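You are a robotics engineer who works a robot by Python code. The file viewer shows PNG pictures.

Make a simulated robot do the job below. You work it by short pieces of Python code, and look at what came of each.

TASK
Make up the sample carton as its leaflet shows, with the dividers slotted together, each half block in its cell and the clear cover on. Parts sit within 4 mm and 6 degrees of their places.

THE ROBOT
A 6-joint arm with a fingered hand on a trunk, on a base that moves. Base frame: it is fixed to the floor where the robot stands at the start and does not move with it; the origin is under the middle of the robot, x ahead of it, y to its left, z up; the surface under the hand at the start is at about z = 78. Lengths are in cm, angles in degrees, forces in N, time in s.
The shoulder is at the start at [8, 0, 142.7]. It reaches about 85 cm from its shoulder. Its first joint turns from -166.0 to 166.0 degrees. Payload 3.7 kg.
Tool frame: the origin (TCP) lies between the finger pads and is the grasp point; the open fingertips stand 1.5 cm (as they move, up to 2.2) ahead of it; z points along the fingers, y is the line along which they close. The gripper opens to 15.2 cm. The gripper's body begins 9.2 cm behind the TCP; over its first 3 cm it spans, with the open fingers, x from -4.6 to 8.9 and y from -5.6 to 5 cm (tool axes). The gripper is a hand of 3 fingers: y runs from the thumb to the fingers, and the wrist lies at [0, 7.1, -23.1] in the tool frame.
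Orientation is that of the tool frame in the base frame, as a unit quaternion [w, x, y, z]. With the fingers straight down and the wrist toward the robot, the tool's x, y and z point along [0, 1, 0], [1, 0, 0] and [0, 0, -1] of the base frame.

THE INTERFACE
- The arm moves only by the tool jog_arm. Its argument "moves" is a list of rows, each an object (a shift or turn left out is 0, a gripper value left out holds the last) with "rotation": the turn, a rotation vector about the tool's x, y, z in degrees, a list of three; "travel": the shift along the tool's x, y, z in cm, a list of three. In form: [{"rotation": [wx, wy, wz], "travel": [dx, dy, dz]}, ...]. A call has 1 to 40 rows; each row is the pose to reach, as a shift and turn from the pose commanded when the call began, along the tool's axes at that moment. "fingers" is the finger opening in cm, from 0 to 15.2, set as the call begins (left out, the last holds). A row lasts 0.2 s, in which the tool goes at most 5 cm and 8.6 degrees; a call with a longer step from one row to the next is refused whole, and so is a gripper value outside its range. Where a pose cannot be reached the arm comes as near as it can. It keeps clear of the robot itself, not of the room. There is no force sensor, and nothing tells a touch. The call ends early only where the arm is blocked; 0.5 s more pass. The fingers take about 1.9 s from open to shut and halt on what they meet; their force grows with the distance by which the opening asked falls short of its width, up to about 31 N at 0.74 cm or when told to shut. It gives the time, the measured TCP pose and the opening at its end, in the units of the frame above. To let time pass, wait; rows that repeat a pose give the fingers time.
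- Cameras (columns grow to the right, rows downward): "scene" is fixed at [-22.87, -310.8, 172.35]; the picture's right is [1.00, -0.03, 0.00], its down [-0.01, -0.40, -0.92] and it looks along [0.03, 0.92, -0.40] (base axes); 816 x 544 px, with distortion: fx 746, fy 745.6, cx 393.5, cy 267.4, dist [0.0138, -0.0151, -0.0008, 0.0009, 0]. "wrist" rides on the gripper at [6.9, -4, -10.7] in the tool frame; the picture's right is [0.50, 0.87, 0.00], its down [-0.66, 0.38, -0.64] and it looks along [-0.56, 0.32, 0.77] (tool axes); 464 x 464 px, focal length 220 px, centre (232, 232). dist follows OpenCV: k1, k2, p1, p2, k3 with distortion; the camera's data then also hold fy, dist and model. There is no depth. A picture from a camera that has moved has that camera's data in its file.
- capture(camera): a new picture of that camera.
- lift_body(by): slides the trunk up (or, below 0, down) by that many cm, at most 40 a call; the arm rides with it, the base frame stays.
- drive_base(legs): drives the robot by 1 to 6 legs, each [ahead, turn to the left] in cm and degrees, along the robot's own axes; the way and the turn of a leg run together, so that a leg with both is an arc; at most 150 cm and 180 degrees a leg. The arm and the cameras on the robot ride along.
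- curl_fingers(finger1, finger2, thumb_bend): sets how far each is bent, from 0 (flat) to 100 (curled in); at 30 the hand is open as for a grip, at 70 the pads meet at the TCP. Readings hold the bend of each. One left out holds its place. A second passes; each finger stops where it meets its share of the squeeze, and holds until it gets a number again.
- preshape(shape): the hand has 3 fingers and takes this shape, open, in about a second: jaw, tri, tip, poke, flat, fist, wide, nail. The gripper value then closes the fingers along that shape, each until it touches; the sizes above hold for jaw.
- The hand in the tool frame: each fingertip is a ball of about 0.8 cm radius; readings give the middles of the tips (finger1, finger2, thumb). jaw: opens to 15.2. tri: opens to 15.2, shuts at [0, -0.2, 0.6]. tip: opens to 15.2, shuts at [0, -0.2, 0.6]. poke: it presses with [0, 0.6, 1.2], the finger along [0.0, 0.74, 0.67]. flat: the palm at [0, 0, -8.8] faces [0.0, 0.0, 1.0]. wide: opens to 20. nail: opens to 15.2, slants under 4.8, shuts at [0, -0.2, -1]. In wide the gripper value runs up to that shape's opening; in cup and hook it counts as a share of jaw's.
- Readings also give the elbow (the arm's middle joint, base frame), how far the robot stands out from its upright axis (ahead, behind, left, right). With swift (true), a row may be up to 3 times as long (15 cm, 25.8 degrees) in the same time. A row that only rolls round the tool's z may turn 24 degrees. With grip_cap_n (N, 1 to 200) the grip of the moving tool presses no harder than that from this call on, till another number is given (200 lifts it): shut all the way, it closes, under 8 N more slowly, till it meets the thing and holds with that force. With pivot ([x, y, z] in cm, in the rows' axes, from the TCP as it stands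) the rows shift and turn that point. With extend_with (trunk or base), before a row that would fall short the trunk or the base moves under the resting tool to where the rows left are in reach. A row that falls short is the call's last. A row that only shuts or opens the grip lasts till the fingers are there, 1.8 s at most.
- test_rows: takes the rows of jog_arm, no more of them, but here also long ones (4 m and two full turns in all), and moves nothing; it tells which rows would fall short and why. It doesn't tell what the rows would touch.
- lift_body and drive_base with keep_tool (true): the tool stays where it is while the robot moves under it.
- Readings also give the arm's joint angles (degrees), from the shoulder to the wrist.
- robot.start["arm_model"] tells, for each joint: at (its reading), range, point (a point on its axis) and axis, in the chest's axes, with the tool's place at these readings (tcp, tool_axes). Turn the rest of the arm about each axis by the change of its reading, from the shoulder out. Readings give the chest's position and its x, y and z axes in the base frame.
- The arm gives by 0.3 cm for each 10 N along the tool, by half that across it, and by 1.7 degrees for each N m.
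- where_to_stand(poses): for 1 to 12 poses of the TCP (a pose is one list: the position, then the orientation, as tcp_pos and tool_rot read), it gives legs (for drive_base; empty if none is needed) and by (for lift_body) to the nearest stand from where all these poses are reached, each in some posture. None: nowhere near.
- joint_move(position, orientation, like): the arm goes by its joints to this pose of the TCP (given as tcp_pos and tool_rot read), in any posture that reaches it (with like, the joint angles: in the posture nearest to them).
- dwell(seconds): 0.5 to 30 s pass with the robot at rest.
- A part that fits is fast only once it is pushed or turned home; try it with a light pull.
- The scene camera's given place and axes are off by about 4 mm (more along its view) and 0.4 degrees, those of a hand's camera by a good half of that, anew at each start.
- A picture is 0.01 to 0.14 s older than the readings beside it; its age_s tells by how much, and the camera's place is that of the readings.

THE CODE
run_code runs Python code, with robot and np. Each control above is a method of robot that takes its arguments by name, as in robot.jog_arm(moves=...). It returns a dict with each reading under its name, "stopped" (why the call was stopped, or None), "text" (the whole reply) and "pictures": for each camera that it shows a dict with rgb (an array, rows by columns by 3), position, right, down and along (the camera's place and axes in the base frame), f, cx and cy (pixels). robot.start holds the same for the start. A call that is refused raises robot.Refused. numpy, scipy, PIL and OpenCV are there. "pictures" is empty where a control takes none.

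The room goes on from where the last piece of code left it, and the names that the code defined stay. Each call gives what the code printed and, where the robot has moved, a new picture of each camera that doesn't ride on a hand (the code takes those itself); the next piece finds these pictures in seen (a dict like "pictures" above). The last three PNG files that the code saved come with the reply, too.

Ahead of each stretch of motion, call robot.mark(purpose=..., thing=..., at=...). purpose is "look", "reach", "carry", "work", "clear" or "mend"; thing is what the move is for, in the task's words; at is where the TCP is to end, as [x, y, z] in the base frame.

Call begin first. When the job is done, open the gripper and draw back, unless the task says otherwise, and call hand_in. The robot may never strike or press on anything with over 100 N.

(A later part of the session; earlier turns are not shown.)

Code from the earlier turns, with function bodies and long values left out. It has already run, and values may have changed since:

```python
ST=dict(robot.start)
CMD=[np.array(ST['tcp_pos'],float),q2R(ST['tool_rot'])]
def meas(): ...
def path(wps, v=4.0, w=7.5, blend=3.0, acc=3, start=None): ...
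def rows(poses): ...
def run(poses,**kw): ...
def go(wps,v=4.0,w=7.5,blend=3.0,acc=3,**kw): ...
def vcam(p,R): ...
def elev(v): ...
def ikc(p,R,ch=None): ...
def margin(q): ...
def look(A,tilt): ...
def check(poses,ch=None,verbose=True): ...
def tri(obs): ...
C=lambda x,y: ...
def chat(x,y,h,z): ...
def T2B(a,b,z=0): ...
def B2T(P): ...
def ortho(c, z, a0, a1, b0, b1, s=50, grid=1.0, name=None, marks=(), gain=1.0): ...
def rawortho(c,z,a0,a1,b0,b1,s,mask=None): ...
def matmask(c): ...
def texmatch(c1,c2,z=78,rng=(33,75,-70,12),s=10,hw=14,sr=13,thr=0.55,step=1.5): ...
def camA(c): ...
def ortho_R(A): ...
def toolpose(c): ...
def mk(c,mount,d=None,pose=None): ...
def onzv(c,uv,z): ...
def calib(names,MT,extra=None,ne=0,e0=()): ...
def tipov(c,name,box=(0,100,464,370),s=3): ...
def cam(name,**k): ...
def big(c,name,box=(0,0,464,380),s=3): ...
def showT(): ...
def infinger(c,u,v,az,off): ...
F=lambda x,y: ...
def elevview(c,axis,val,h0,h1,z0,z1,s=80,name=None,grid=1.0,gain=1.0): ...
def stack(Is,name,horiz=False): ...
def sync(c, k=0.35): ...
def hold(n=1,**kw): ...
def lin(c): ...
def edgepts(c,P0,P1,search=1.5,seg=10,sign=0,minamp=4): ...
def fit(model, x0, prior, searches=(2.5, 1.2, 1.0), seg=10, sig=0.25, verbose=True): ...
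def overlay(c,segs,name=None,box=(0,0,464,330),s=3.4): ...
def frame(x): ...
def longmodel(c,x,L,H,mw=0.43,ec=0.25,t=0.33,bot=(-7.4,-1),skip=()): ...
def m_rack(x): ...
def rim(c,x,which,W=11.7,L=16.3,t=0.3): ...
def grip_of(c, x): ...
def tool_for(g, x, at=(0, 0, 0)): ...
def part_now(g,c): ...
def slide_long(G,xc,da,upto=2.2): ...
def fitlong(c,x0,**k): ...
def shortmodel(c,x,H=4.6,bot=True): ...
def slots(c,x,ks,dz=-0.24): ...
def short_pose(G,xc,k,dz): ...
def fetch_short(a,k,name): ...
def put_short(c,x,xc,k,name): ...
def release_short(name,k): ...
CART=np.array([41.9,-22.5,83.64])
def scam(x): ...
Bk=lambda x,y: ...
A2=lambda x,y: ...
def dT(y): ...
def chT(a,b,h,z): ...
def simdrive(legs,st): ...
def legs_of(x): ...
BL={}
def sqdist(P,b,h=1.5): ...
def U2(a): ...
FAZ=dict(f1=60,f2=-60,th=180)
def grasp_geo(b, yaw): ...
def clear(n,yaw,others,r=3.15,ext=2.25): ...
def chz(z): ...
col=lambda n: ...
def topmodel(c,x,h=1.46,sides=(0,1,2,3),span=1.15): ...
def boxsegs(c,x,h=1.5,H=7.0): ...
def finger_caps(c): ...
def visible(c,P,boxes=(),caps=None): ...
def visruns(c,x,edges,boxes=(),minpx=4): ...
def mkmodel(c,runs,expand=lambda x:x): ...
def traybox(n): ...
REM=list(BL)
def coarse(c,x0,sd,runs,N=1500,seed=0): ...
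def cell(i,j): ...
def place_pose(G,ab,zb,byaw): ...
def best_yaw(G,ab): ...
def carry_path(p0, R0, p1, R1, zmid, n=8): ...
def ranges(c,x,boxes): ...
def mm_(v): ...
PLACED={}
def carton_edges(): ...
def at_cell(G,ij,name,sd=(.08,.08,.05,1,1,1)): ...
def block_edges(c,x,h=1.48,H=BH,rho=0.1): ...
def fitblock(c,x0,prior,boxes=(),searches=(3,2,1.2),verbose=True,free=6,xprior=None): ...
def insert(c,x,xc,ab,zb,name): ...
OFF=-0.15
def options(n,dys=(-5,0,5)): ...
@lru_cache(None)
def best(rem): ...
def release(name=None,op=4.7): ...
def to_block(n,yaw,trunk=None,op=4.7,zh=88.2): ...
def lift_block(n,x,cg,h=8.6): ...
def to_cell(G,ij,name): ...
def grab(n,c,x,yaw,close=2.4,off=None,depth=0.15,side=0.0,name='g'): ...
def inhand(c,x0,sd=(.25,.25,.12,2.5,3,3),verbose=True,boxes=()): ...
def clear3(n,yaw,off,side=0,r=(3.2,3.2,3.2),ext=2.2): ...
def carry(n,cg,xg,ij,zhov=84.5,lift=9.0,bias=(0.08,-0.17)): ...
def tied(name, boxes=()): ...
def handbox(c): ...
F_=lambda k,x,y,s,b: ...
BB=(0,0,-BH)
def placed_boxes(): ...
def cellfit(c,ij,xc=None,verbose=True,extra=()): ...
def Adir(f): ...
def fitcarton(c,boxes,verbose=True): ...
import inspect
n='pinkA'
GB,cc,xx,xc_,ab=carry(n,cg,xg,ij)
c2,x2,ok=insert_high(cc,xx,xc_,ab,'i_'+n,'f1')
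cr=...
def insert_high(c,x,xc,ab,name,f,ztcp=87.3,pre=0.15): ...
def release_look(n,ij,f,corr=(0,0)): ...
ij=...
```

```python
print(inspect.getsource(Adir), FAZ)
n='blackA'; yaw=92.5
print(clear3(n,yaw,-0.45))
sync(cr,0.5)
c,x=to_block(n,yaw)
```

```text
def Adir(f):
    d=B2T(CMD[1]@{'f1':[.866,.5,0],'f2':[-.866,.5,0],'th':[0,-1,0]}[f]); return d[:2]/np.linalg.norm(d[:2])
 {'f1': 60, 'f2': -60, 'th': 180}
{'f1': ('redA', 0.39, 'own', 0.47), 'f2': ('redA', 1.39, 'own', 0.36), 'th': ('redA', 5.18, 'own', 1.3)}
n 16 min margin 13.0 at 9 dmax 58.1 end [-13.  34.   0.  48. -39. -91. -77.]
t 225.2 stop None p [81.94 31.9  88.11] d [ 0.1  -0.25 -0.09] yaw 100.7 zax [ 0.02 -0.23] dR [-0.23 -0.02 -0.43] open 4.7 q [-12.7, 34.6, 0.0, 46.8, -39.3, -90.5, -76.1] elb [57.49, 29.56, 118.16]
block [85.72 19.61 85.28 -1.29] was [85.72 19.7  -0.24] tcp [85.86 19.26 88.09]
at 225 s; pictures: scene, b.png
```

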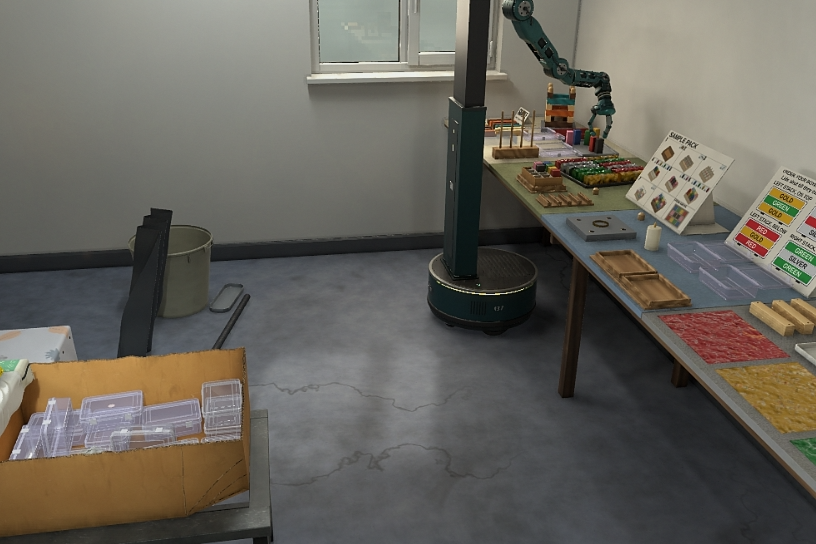

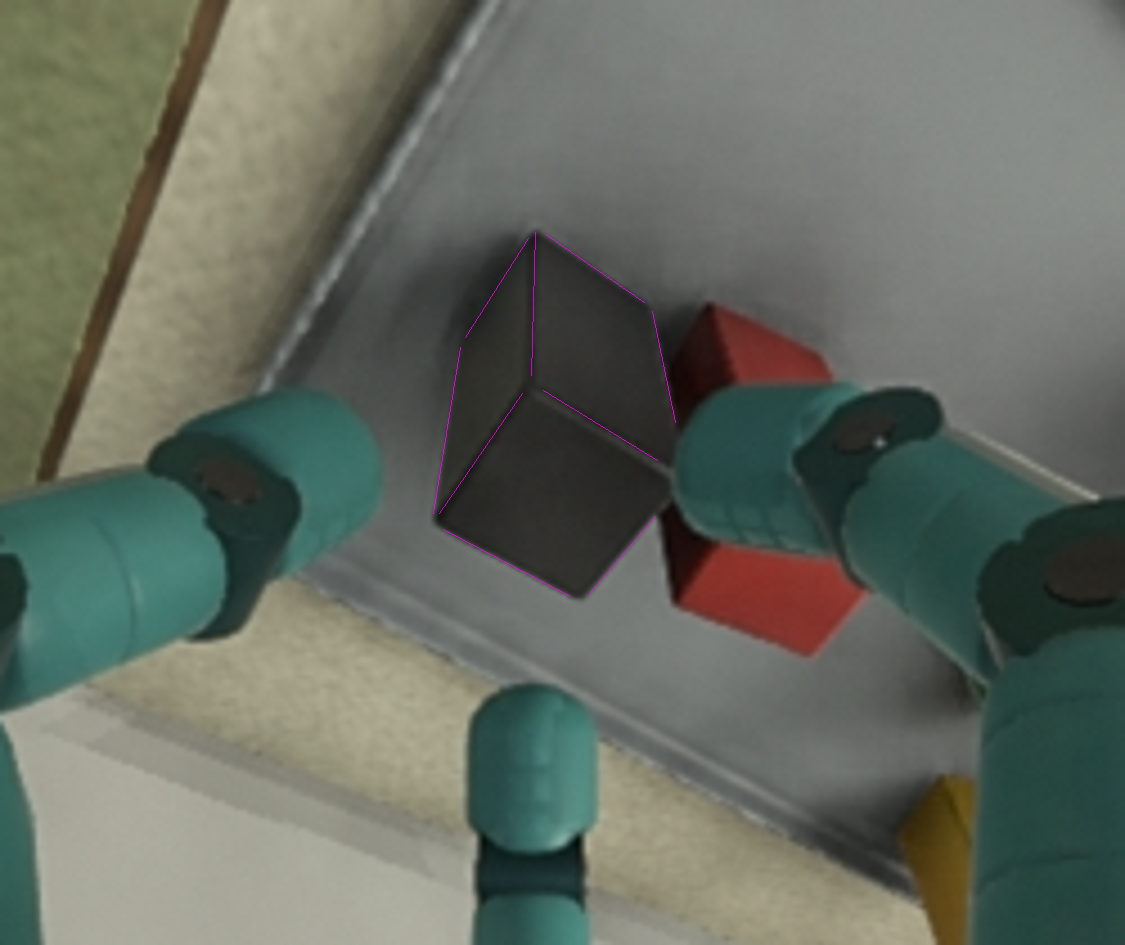

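```python
cg,xg=grab(n,c,x,yaw,off=-0.4)
```

```text
n 5 min margin 25.2 at 0 dmax 59.8 end [-12.  38.   0.  33. -40. -83. -70.]
t 226.5 stop None p [81.83 31.81 85.14] d [-0.07 -0.    0.01] yaw 100.4 zax [ 0.03 -0.34] dR [-0.34 -0.03  0.07] open 4.7 q [-12.5, 38.0, 0.0, 33.5, -39.6, -83.1, -69.6] elb [58.68, 30.28, 119.47]
t 227.5 stop None p [81.82 32.13 85.18] d [-0.04  0.07  0.05] yaw 100.4 zax [ 0.03 -0.34] dR [-0.34 -0.03  0.07] open 3.28 q [-12.9, 38.2, 0.0, 33.2, -39.5, -83.1, -69.2] elb [58.29, 30.32, 119.87]
T meas [85.7  19.53 85.18] cmd [85.73 19.46 85.13] tips [[83.59, 20.62, 84.56], [87.73, 20.84, 84.53], [85.78, 17.61, 84.79]] bend [62.0, 62.0, 62.0]
[[2.08, 1.16, 0.61], [-2.07, 1.24, 0.64], [-0.01, -1.92, 0.4]]
score -0.548 -0.546 block [85.75 19.63 85.3  -1.92  0.71  0.51]
at 228 s; pictures: scene, a.png
```

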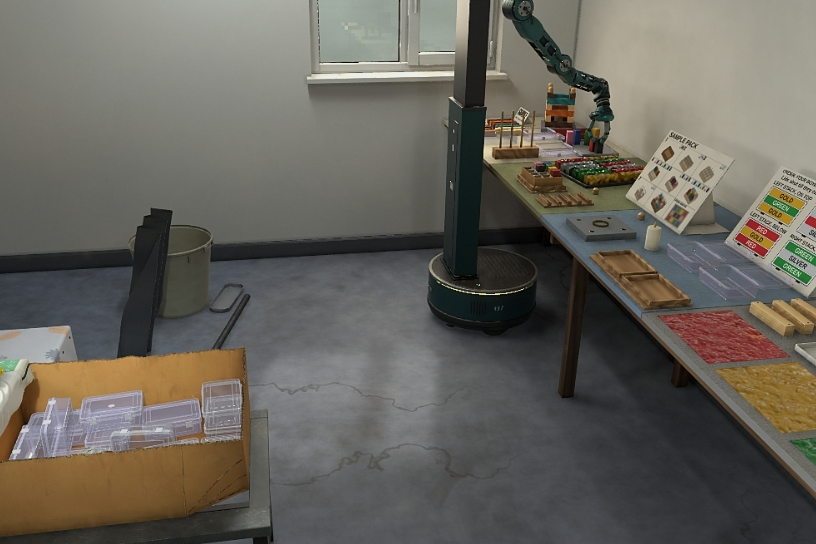

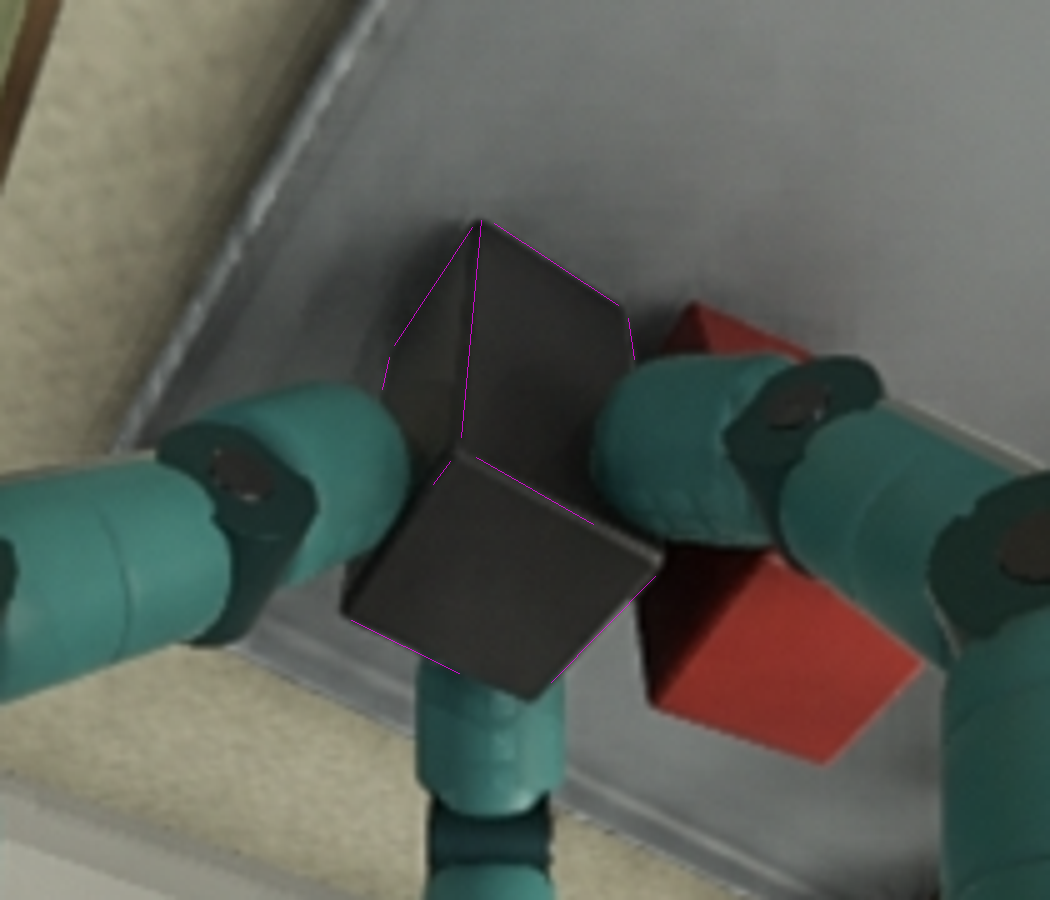

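```python
ij=(1,2)
GB,cc,xx,xc_,ab=carry(n,cg,xg,ij)
```

```text
n 22 min margin 5.4 at 14 dmax 59.2 end [  76.   19.    0.   81.  -42. -104.  -88.]
t 232.4 stop None p [ 44.99 -17.99  91.11] d [-0.04 -0.03 -0.27] yaw 12.2 zax [-0.58 -0.71] dR [ 0.07 -0.1  -0.14] open 3.25 q [76.3, 18.7, 0.0, 80.6, -41.3, -103.4, -87.7] elb [42.0, 8.01, 113.13]
[[2.05, 1.23, 0.53], [-1.99, 1.17, 0.61], [-0.01, -1.92, 0.4]]
score -0.515 -0.514 block [ 41.9  -24.61  91.26 -87.35  -0.55   1.21]
carton [ 41.81 -22.6   83.66  -0.15]
pred [ 41.98 -24.63  91.24 -90.1    0.05   0.17] bottom off [ 0.25 -0.17  0.61]
at 232 s; pictures: scene, a.png
```

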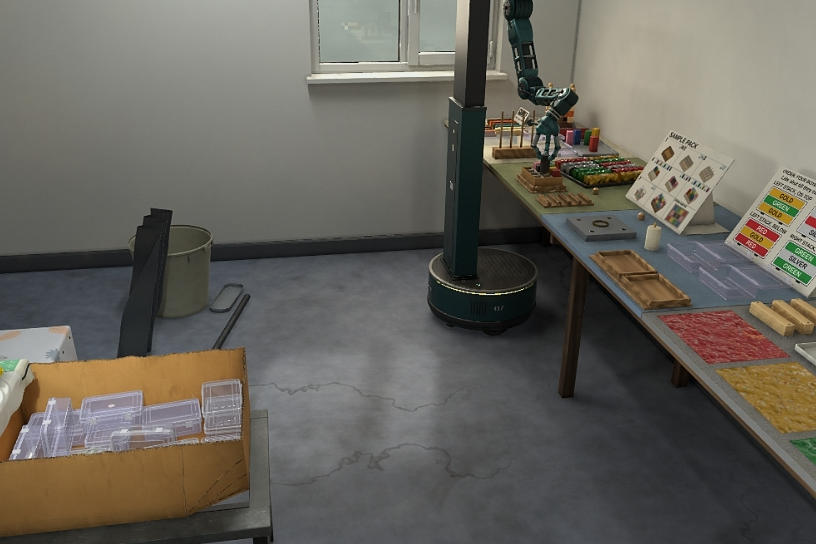

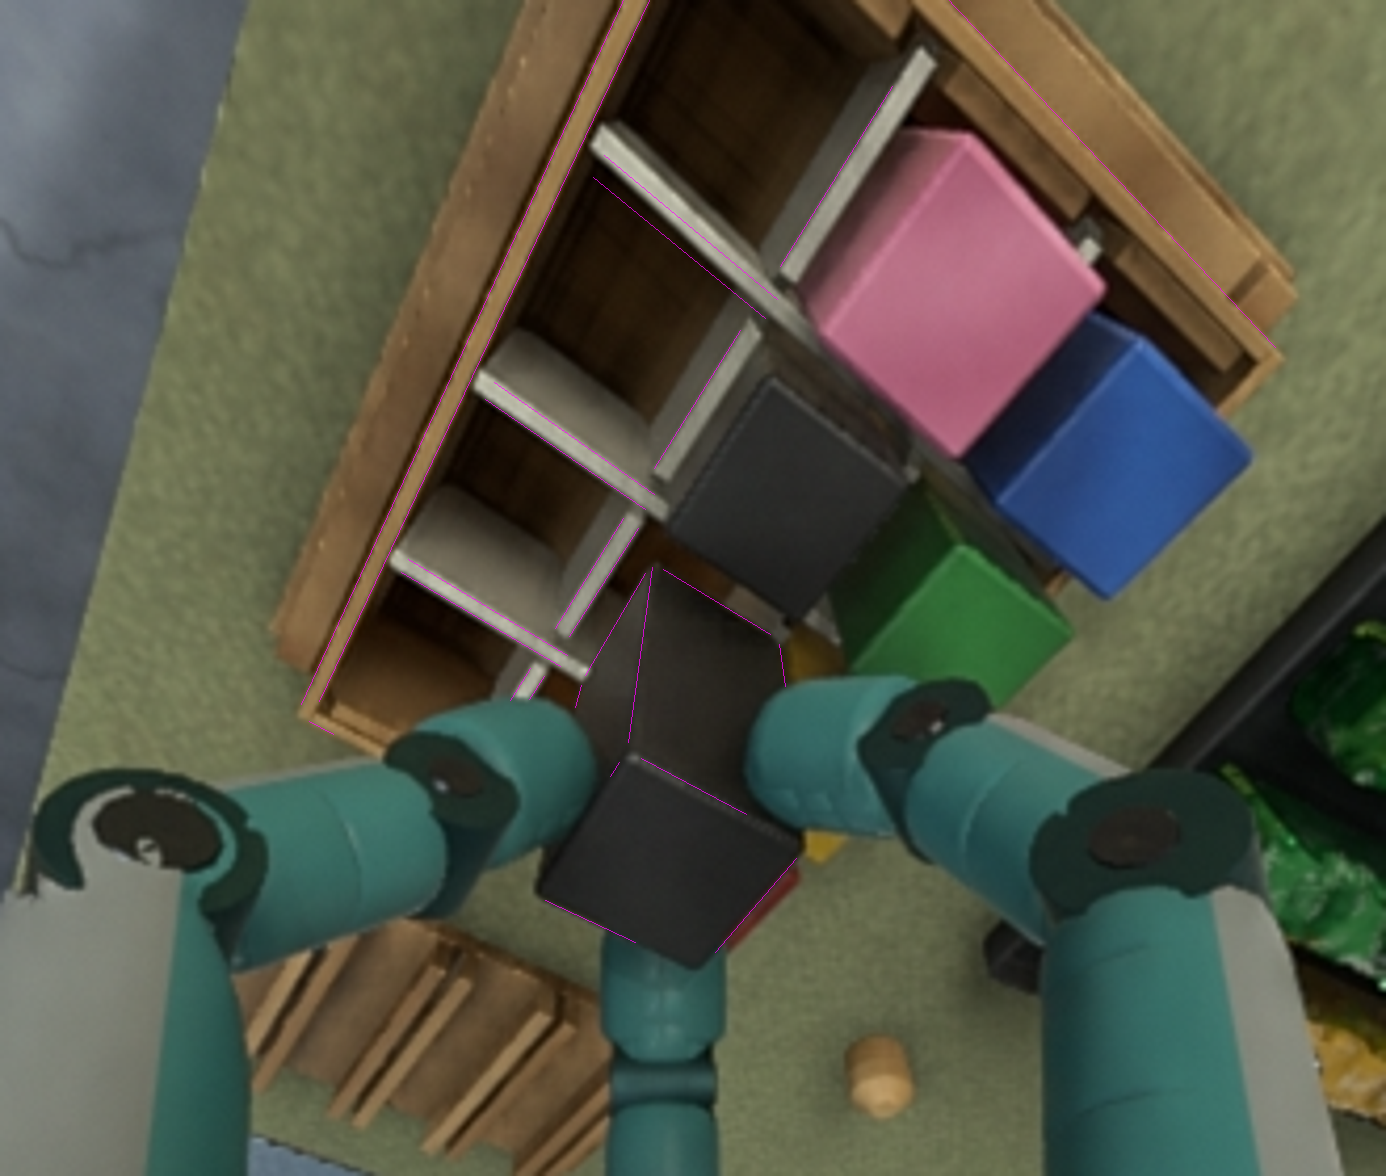

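```python
G=grip_of(cc,xx); sync(cc,1); byaw=90*round(xx[3]/90)+xc_[3]
go([place_pose(G,ab+[-0.03,0.03],83.85,byaw)],v=1.0,w=3)
cc,xx,xc_,ab=at_cell(G,ij,'c2_'+n)
```

```text
t 233.5 stop None p [ 45.02 -17.73  90.77] d [0.12 0.16 0.07] yaw 9.5 zax [-1.94 -0.16] dR [0.16 0.12 0.07] open 3.28 q [75.9, 19.7, 0.0, 77.9, -42.2, -104.9, -85.0] elb [42.38, 7.71, 113.87]
score -0.54 -0.536 block [ 41.89 -24.28  91.07 -89.94   1.45  -2.65]
carton [ 41.93 -22.56  83.62  -0.12]
pred [ 41.93 -24.41  90.89 -90.04   0.2   -0.07] bottom off [-0.36  0.35  0.46]
at 233 s; pictures: scene, a.png
```

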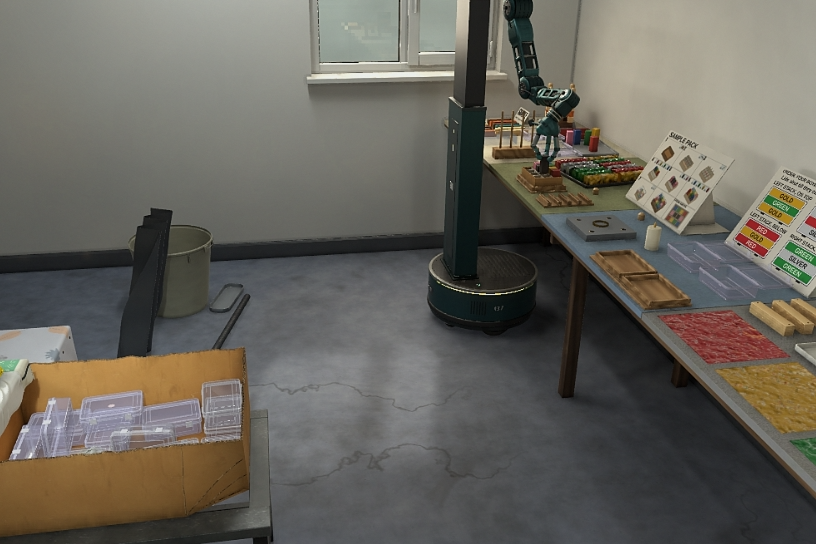

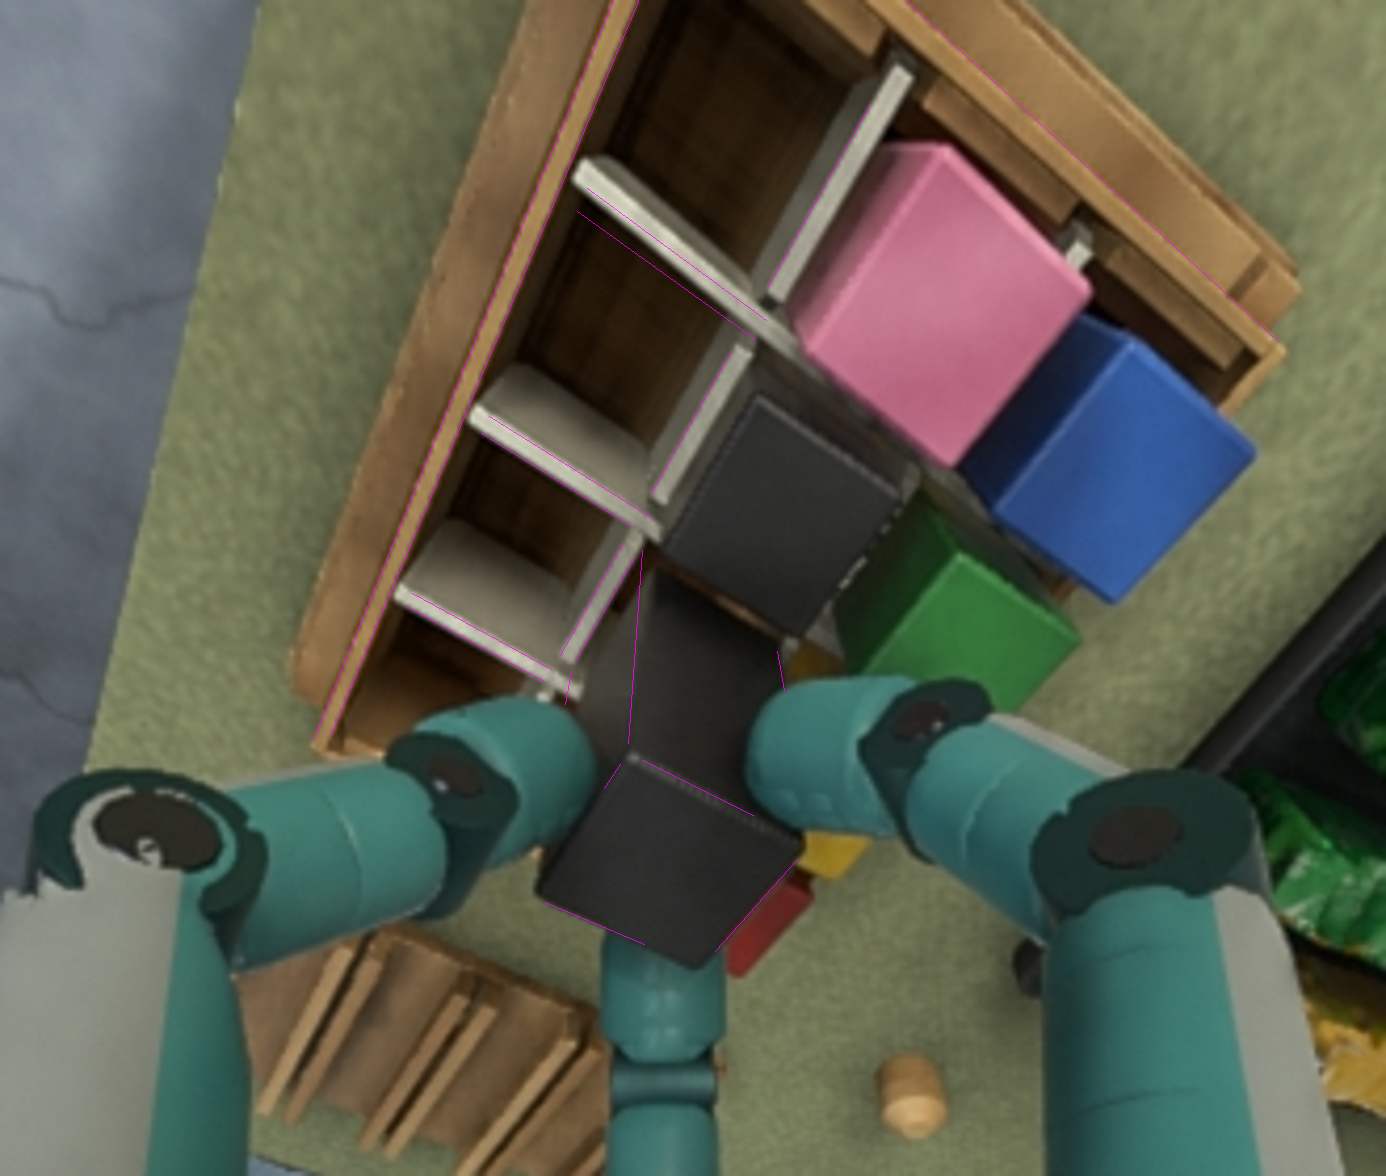

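```python
xx=part_now(G,cc)
print(B2T(frame(xx)[0](*BB))-np.r_[ab,xc_[2]])
def insert_low(c,x,xc,ab,name,f,ztcp=87.3,pre=0.15):
    G=grip_of(c,x); sync(c,1); byaw=90*round(x[3]/90)+xc[3]; dz=xc[2]-83.64
    zb=80+ztcp-place_pose(G,ab,80,byaw)[0][2]; A=Adir(f)
    go([place_pose(G,ab,82.9+dz,byaw),place_pose(G,ab+pre*A,zb+dz,byaw)],v=1.0,w=3,blend=0.25)
    c2=cam(name); xp=part_now(G,c2); e=meas()[0][2]-CMD[0][2]
    x2,segs=fitblock(c2,xp,[.15,.15,.003,1,.3,.3],placed_boxes()+[(np.r_[CART[:2],83.5,0,0,0],np.array([5.85,8.15]),5.0)],searches=(2.5,1.5),verbose=False)
    found=np.mean([len(edgepts(c2,a,b,1.2,100,0))>0 for _,a,b,_ in segs])
    overlay(c2,boxsegs(c2,xp),'b.png',box=(110,70,360,300),s=4)
    print('pred',xp,'now',x2,'dz %.2f found %.1f'%(e,found),'off',x2[:2]-ab)
    return c2,x2,(abs(e)<0.35 and np.abs(x2[:2]-xp[:2]).max()<0.15 and found>0.6)
c2,x2,ok=insert_low(cc,xx,xc_,ab,'i_'+n,'th',pre=0.12)
print(ok)
if ok: cr,xr_=release_look(n,ij,'th')
```

```text
[-0.    0.07  0.27]
t 235.2 stop None p [ 44.84 -17.84  87.55] d [-0.08  0.04  0.27] yaw 9.7 zax [-1.94 -0.16] dR [0.16 0.12 0.2 ] open 3.32 q [76.2, 20.2, 0.0, 69.9, -41.1, -99.0, -80.1] elb [42.45, 7.22, 113.63]
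pred [ 41.71 -24.44  87.57 -89.96   0.18  -0.06] now [ 41.73 -24.44  87.57 -89.56   0.04  -0.04] dz 0.27 found 1.0 off [-0.19  0.02]
True
t 237.2 stop None p [ 44.62 -17.91  88.78] d [-0.08  0.    0.  ] yaw 9.7 zax [-1.85 -0.24] dR [0.09 0.03 0.2 ] open 4.69 q [76.4, 19.7, 0.0, 73.6, -41.6, -101.4, -82.4] elb [42.14, 7.55, 113.53]
carton [ 41.9  -22.56  83.56  -0.04]
(1, 2) off [ 0.27 -0.08  0.06] yaw 1.2 score -0.555 nseg 6
at 237 s; pictures: scene, b.png, a.png
```

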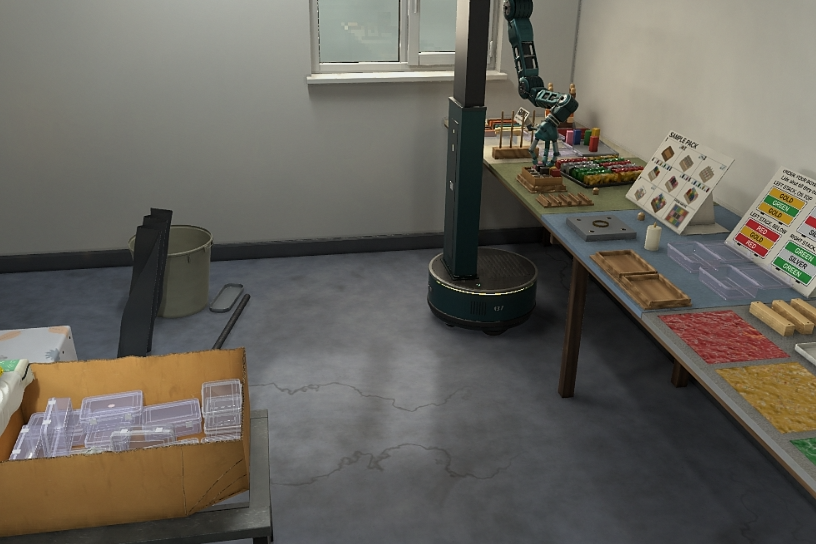

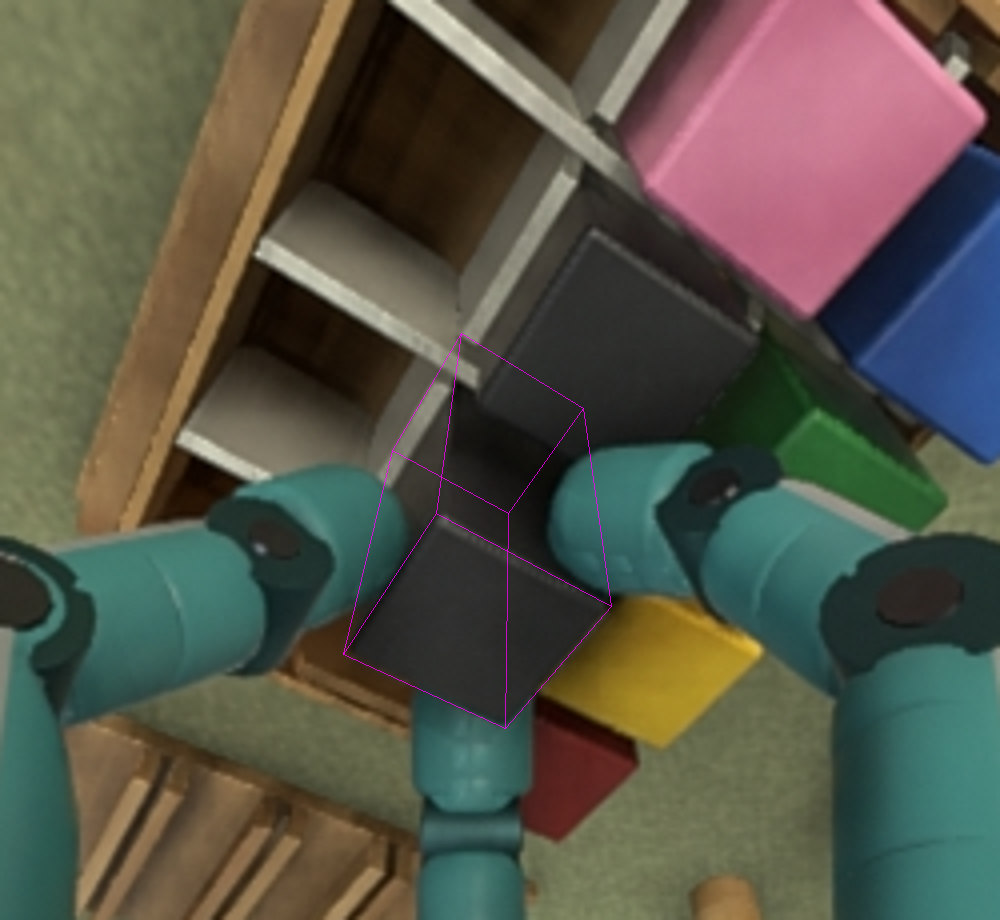

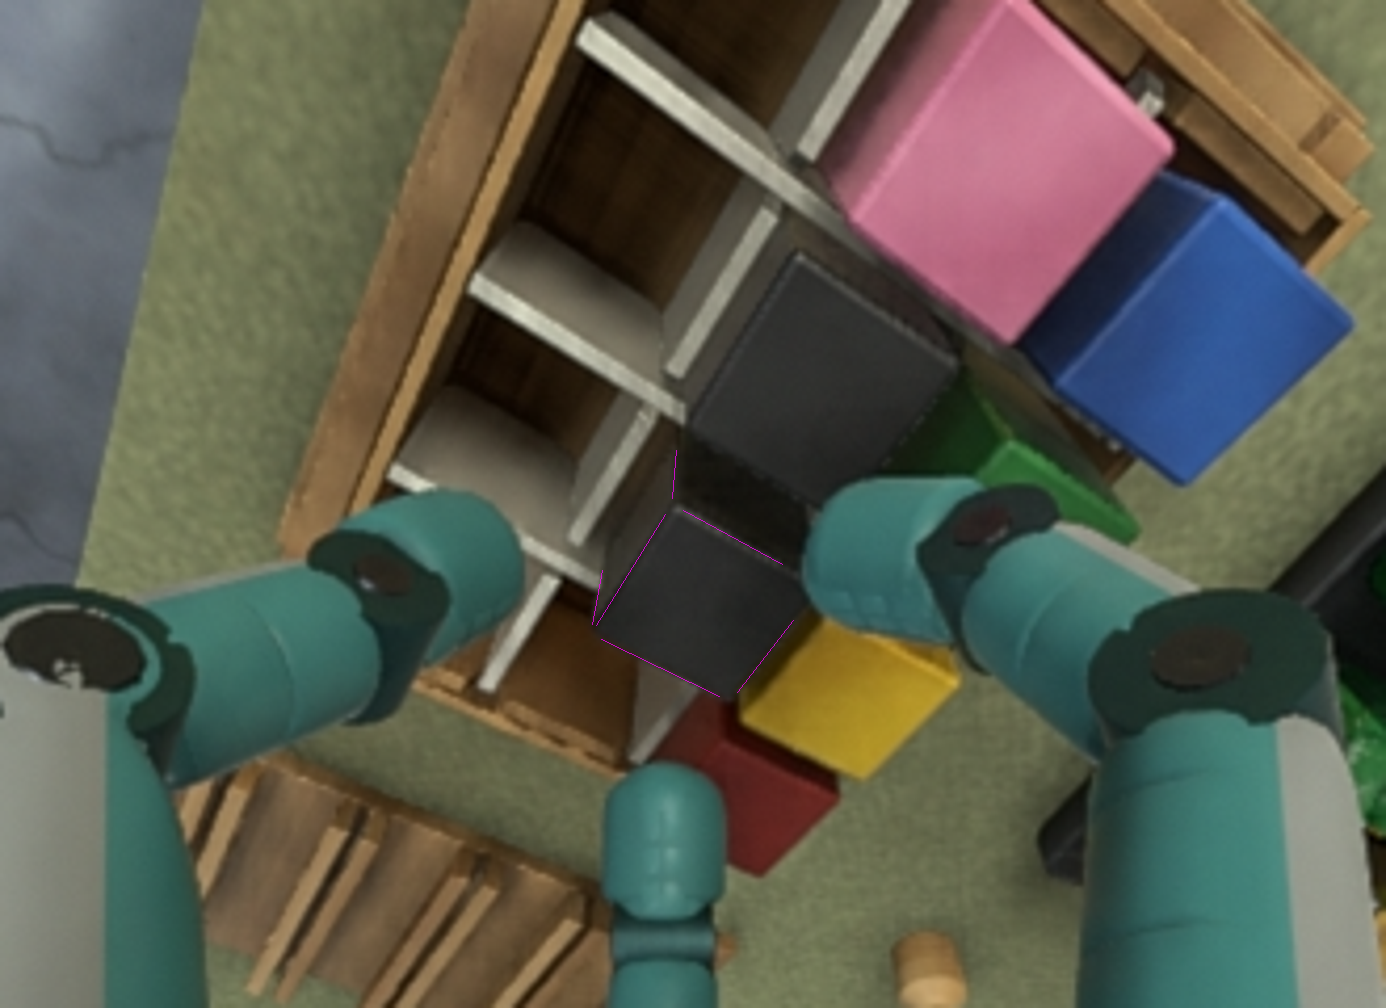

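```python
def carry(n,cg,xg,ij,zhov=84.4,lift=9.0,bias=(0.0,-0.1),**kw):
    G=grip_of(cg,xg); sync(cg,0.5); ab=cell(*ij)+bias
    robot.mark(purpose='carry',thing=col(n)+' half block',at=list(T2B(*cell(*ij),87.5)))
    by,s_=best_yaw(G,ab); P1=place_pose(G,ab,zhov,by); P2=place_pose(G,ab,87.3,by)
    wp=[(CMD[0]+[0,0,lift],CMD[1])] if lift else []
    wp+=carry_path(*(wp[0] if wp else CMD),*P2,94.5)+[P1]
    ps=path(wp,v=4.3,w=8,blend=1.0,acc=4); m,d=check(ps); assert m>2 and d<60.3
    run(ps,**kw); print(ST['fingertips'])
    return (G,)+at_cell(G,ij,'c_'+n,sd=(.15,.15,.05,2,2,2))
n='pinkB'; yaw=135.7
print(clear3(n,yaw,OFF))
sync(cr,0.5)
c,x=to_block(n,yaw)
```

```text
{'f1': ('blueB', 5.16, 'own', 0.42), 'f2': ('blueB', 0.97, 'own', 1.0), 'th': ('blueB', 1.56, 'own', 0.42)}
n 21 min margin 10.2 at 4 dmax 53.2 end [-36.  21.   0.  71. -40. -86. -98.]
t 241.9 stop None p [71.3  46.92 87.96] d [ 0.08  0.   -0.24] yaw 144.3 zax [-0.1  -0.31] dR [-0.31  0.1  -0.04] open 4.69 q [-36.6, 21.0, 0.0, 70.3, -39.8, -85.7, -97.7] elb [47.13, 32.29, 113.8]
block [ 77.24  35.54  85.41 -11.82] was [ 77.4   35.59 -14.27] tcp [77.45 35.7  87.97]
at 242 s; pictures: scene, b.png
```

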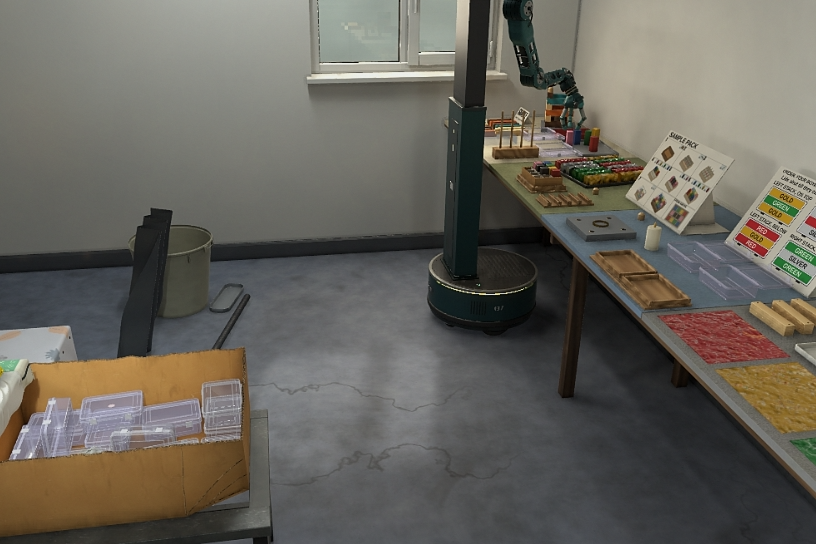

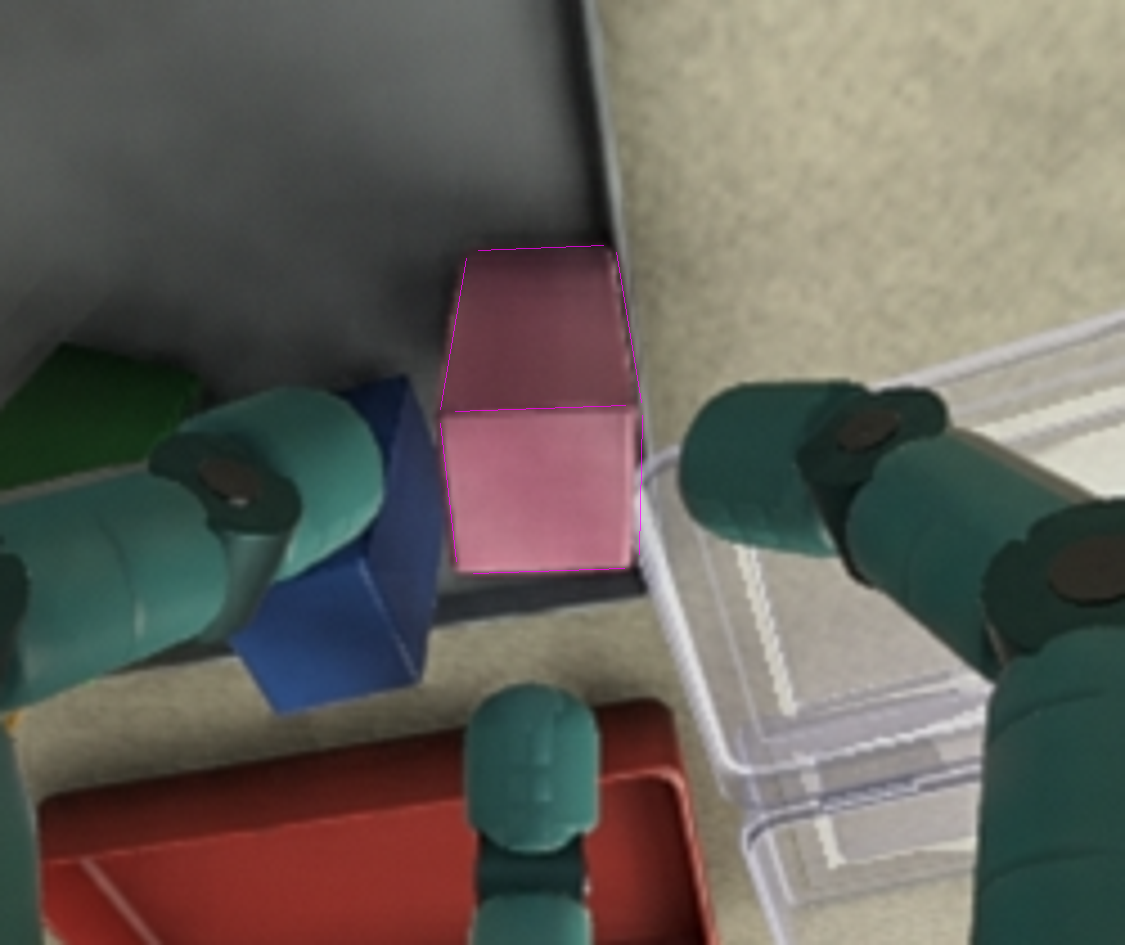

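```python
x0=traybox(n)[0].copy(); x0[2]=85.25
x,segs=fitblock(c,np.r_[77.33,35.56,85.25,-13.3,0,0],[.2,.2,.01,2],[traybox(m) for m in REM if m!=n],searches=(1.5,1.2),verbose=False)
print(x); overlay(c,segs,'b.png',box=(110,90,360,300),s=4.5)
assert np.abs(x[:2]-BL[n][:2]).max()<0.2
cg,xg=grab(n,c,x,yaw)
```

```text
[ 77.28  35.62  85.26 -11.57   0.    -0.  ]
n 5 min margin 30.3 at 0 dmax 55.0 end [-37.  21.   0.  64. -40. -79. -95.]
t 243.2 stop None p [71.15 47.01 85.21] d [0.05 0.09 0.1 ] yaw 146.1 zax [-0.26  0.25] dR [ 0.25  0.26 -0.14] open 4.69 q [-36.5, 21.1, 0.0, 64.3, -39.8, -79.7, -95.0] elb [47.16, 32.45, 113.8]
t 244.7 stop None p [71.15 47.01 85.21] d [0.05 0.09 0.1 ] yaw 146.1 zax [-0.26  0.25] dR [ 0.25  0.26 -0.14] open 3.33 q [-36.5, 21.0, 0.0, 64.3, -39.8, -79.7, -95.0] elb [47.3, 32.35, 114.35]
T meas [77.38 35.84 85.21] cmd [77.31 35.76 85.11] tips [[75.1, 35.1, 84.68], [77.71, 37.61, 84.86], [79.17, 34.24, 84.65]] bend [62.0, 66.0, 61.0]
[[2.09, 1.17, 0.54], [-1.52, 0.95, 0.36], [-0.03, -2.4, 0.55]]
score -0.607 -0.598 block [ 77.28  35.3   85.3  -12.07  -0.53   1.34]
at 245 s; pictures: scene, b.png, a.png
```

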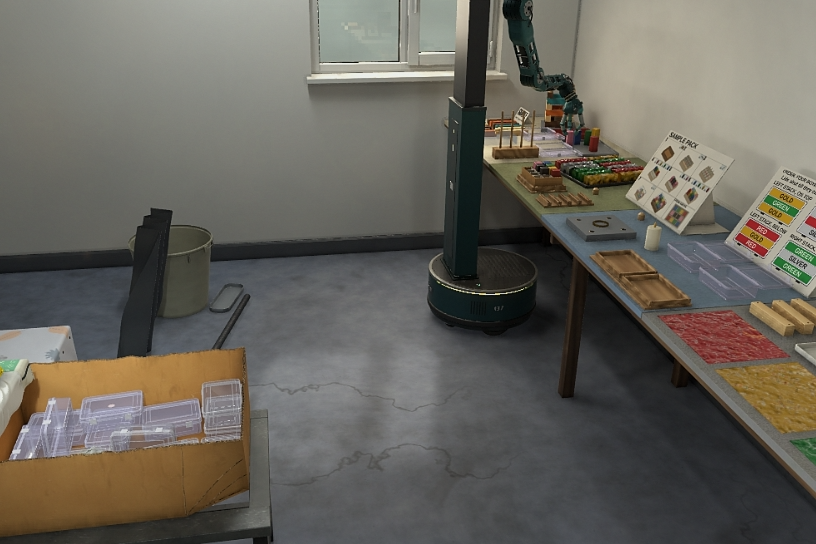

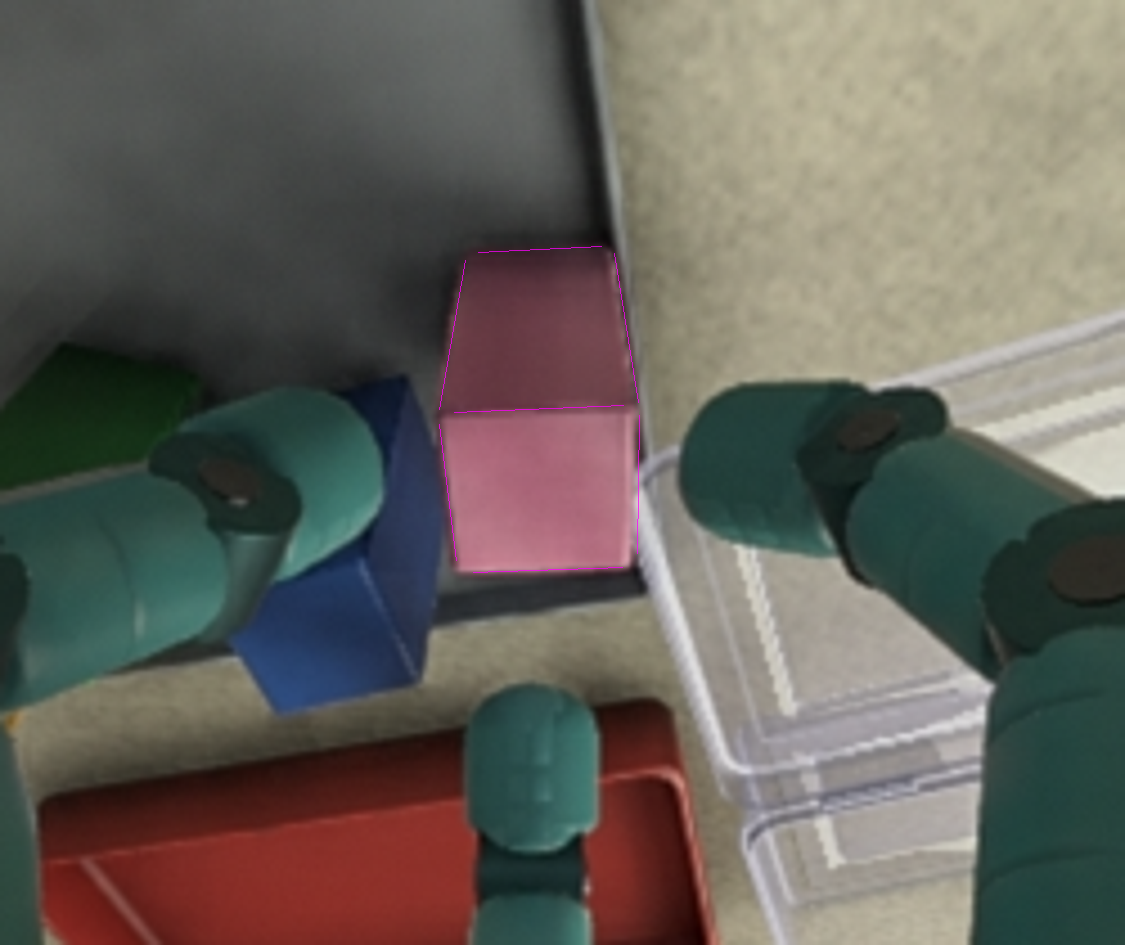

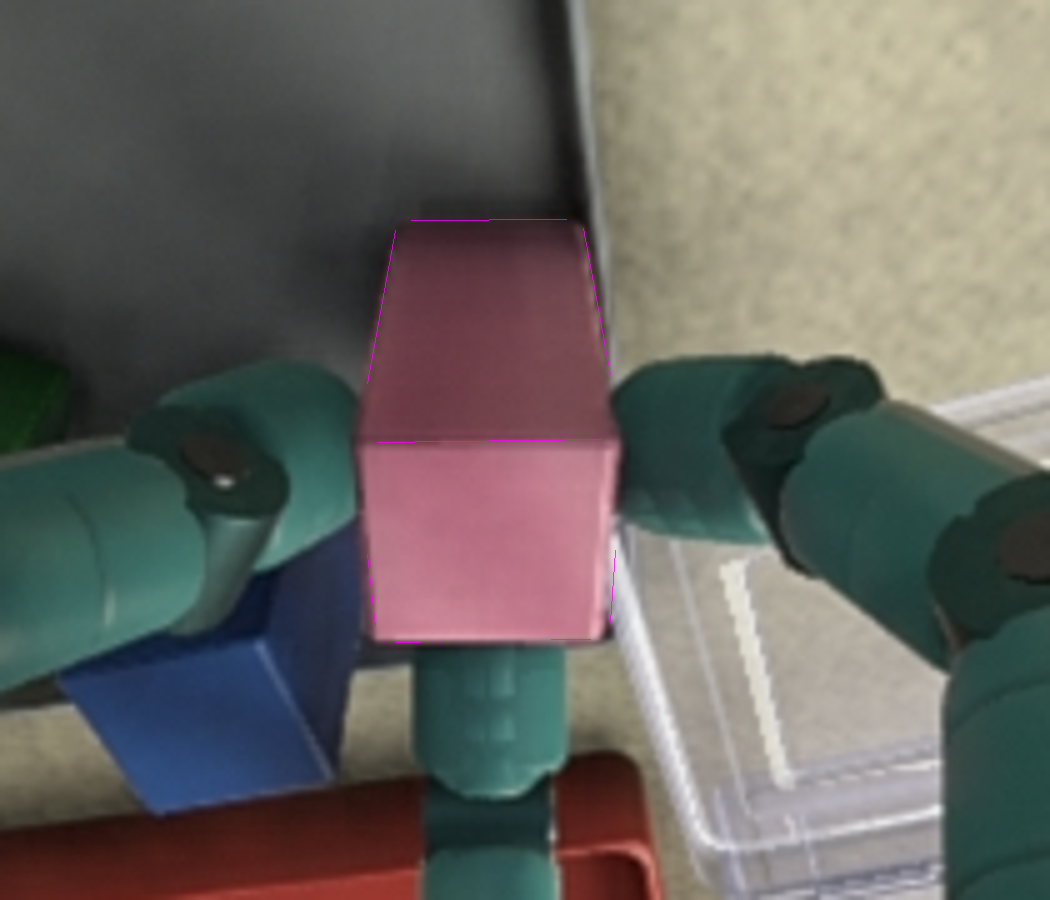

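```python
ij=(1,3)
GB,cc,xx,xc_,ab=carry(n,cg,xg,ij,grip_cap_n=4)
```

```text
n 25 min margin 19.9 at 3 dmax 54.3 end [  80.   15.    0.   86.  -27.  -72. -138.]
t 250.2 stop None p [ 46.13 -21.47  91.37] d [-0.    0.18  0.09] yaw 68.1 zax [-1.04  0.67] dR [ 0.14 -0.25  0.  ] open 3.31 q [80.0, 15.3, 0.0, 86.5, -27.1, -72.4, -137.8] elb [40.7, 9.53, 112.7]
[[2.09, 1.17, 0.54], [-1.64, 0.86, 0.36], [0.04, -2.46, 0.54]]
score -0.744 -0.741 block [ 41.82 -28.26  91.51 -89.91   0.11  -1.33]
carton [ 41.9  -22.47  83.66   0.09]
pred [ 41.87 -28.23  91.55 -90.01   0.15   0.24] bottom off [-0.25 -0.07  0.85]
at 250 s; pictures: scene, a.png
```

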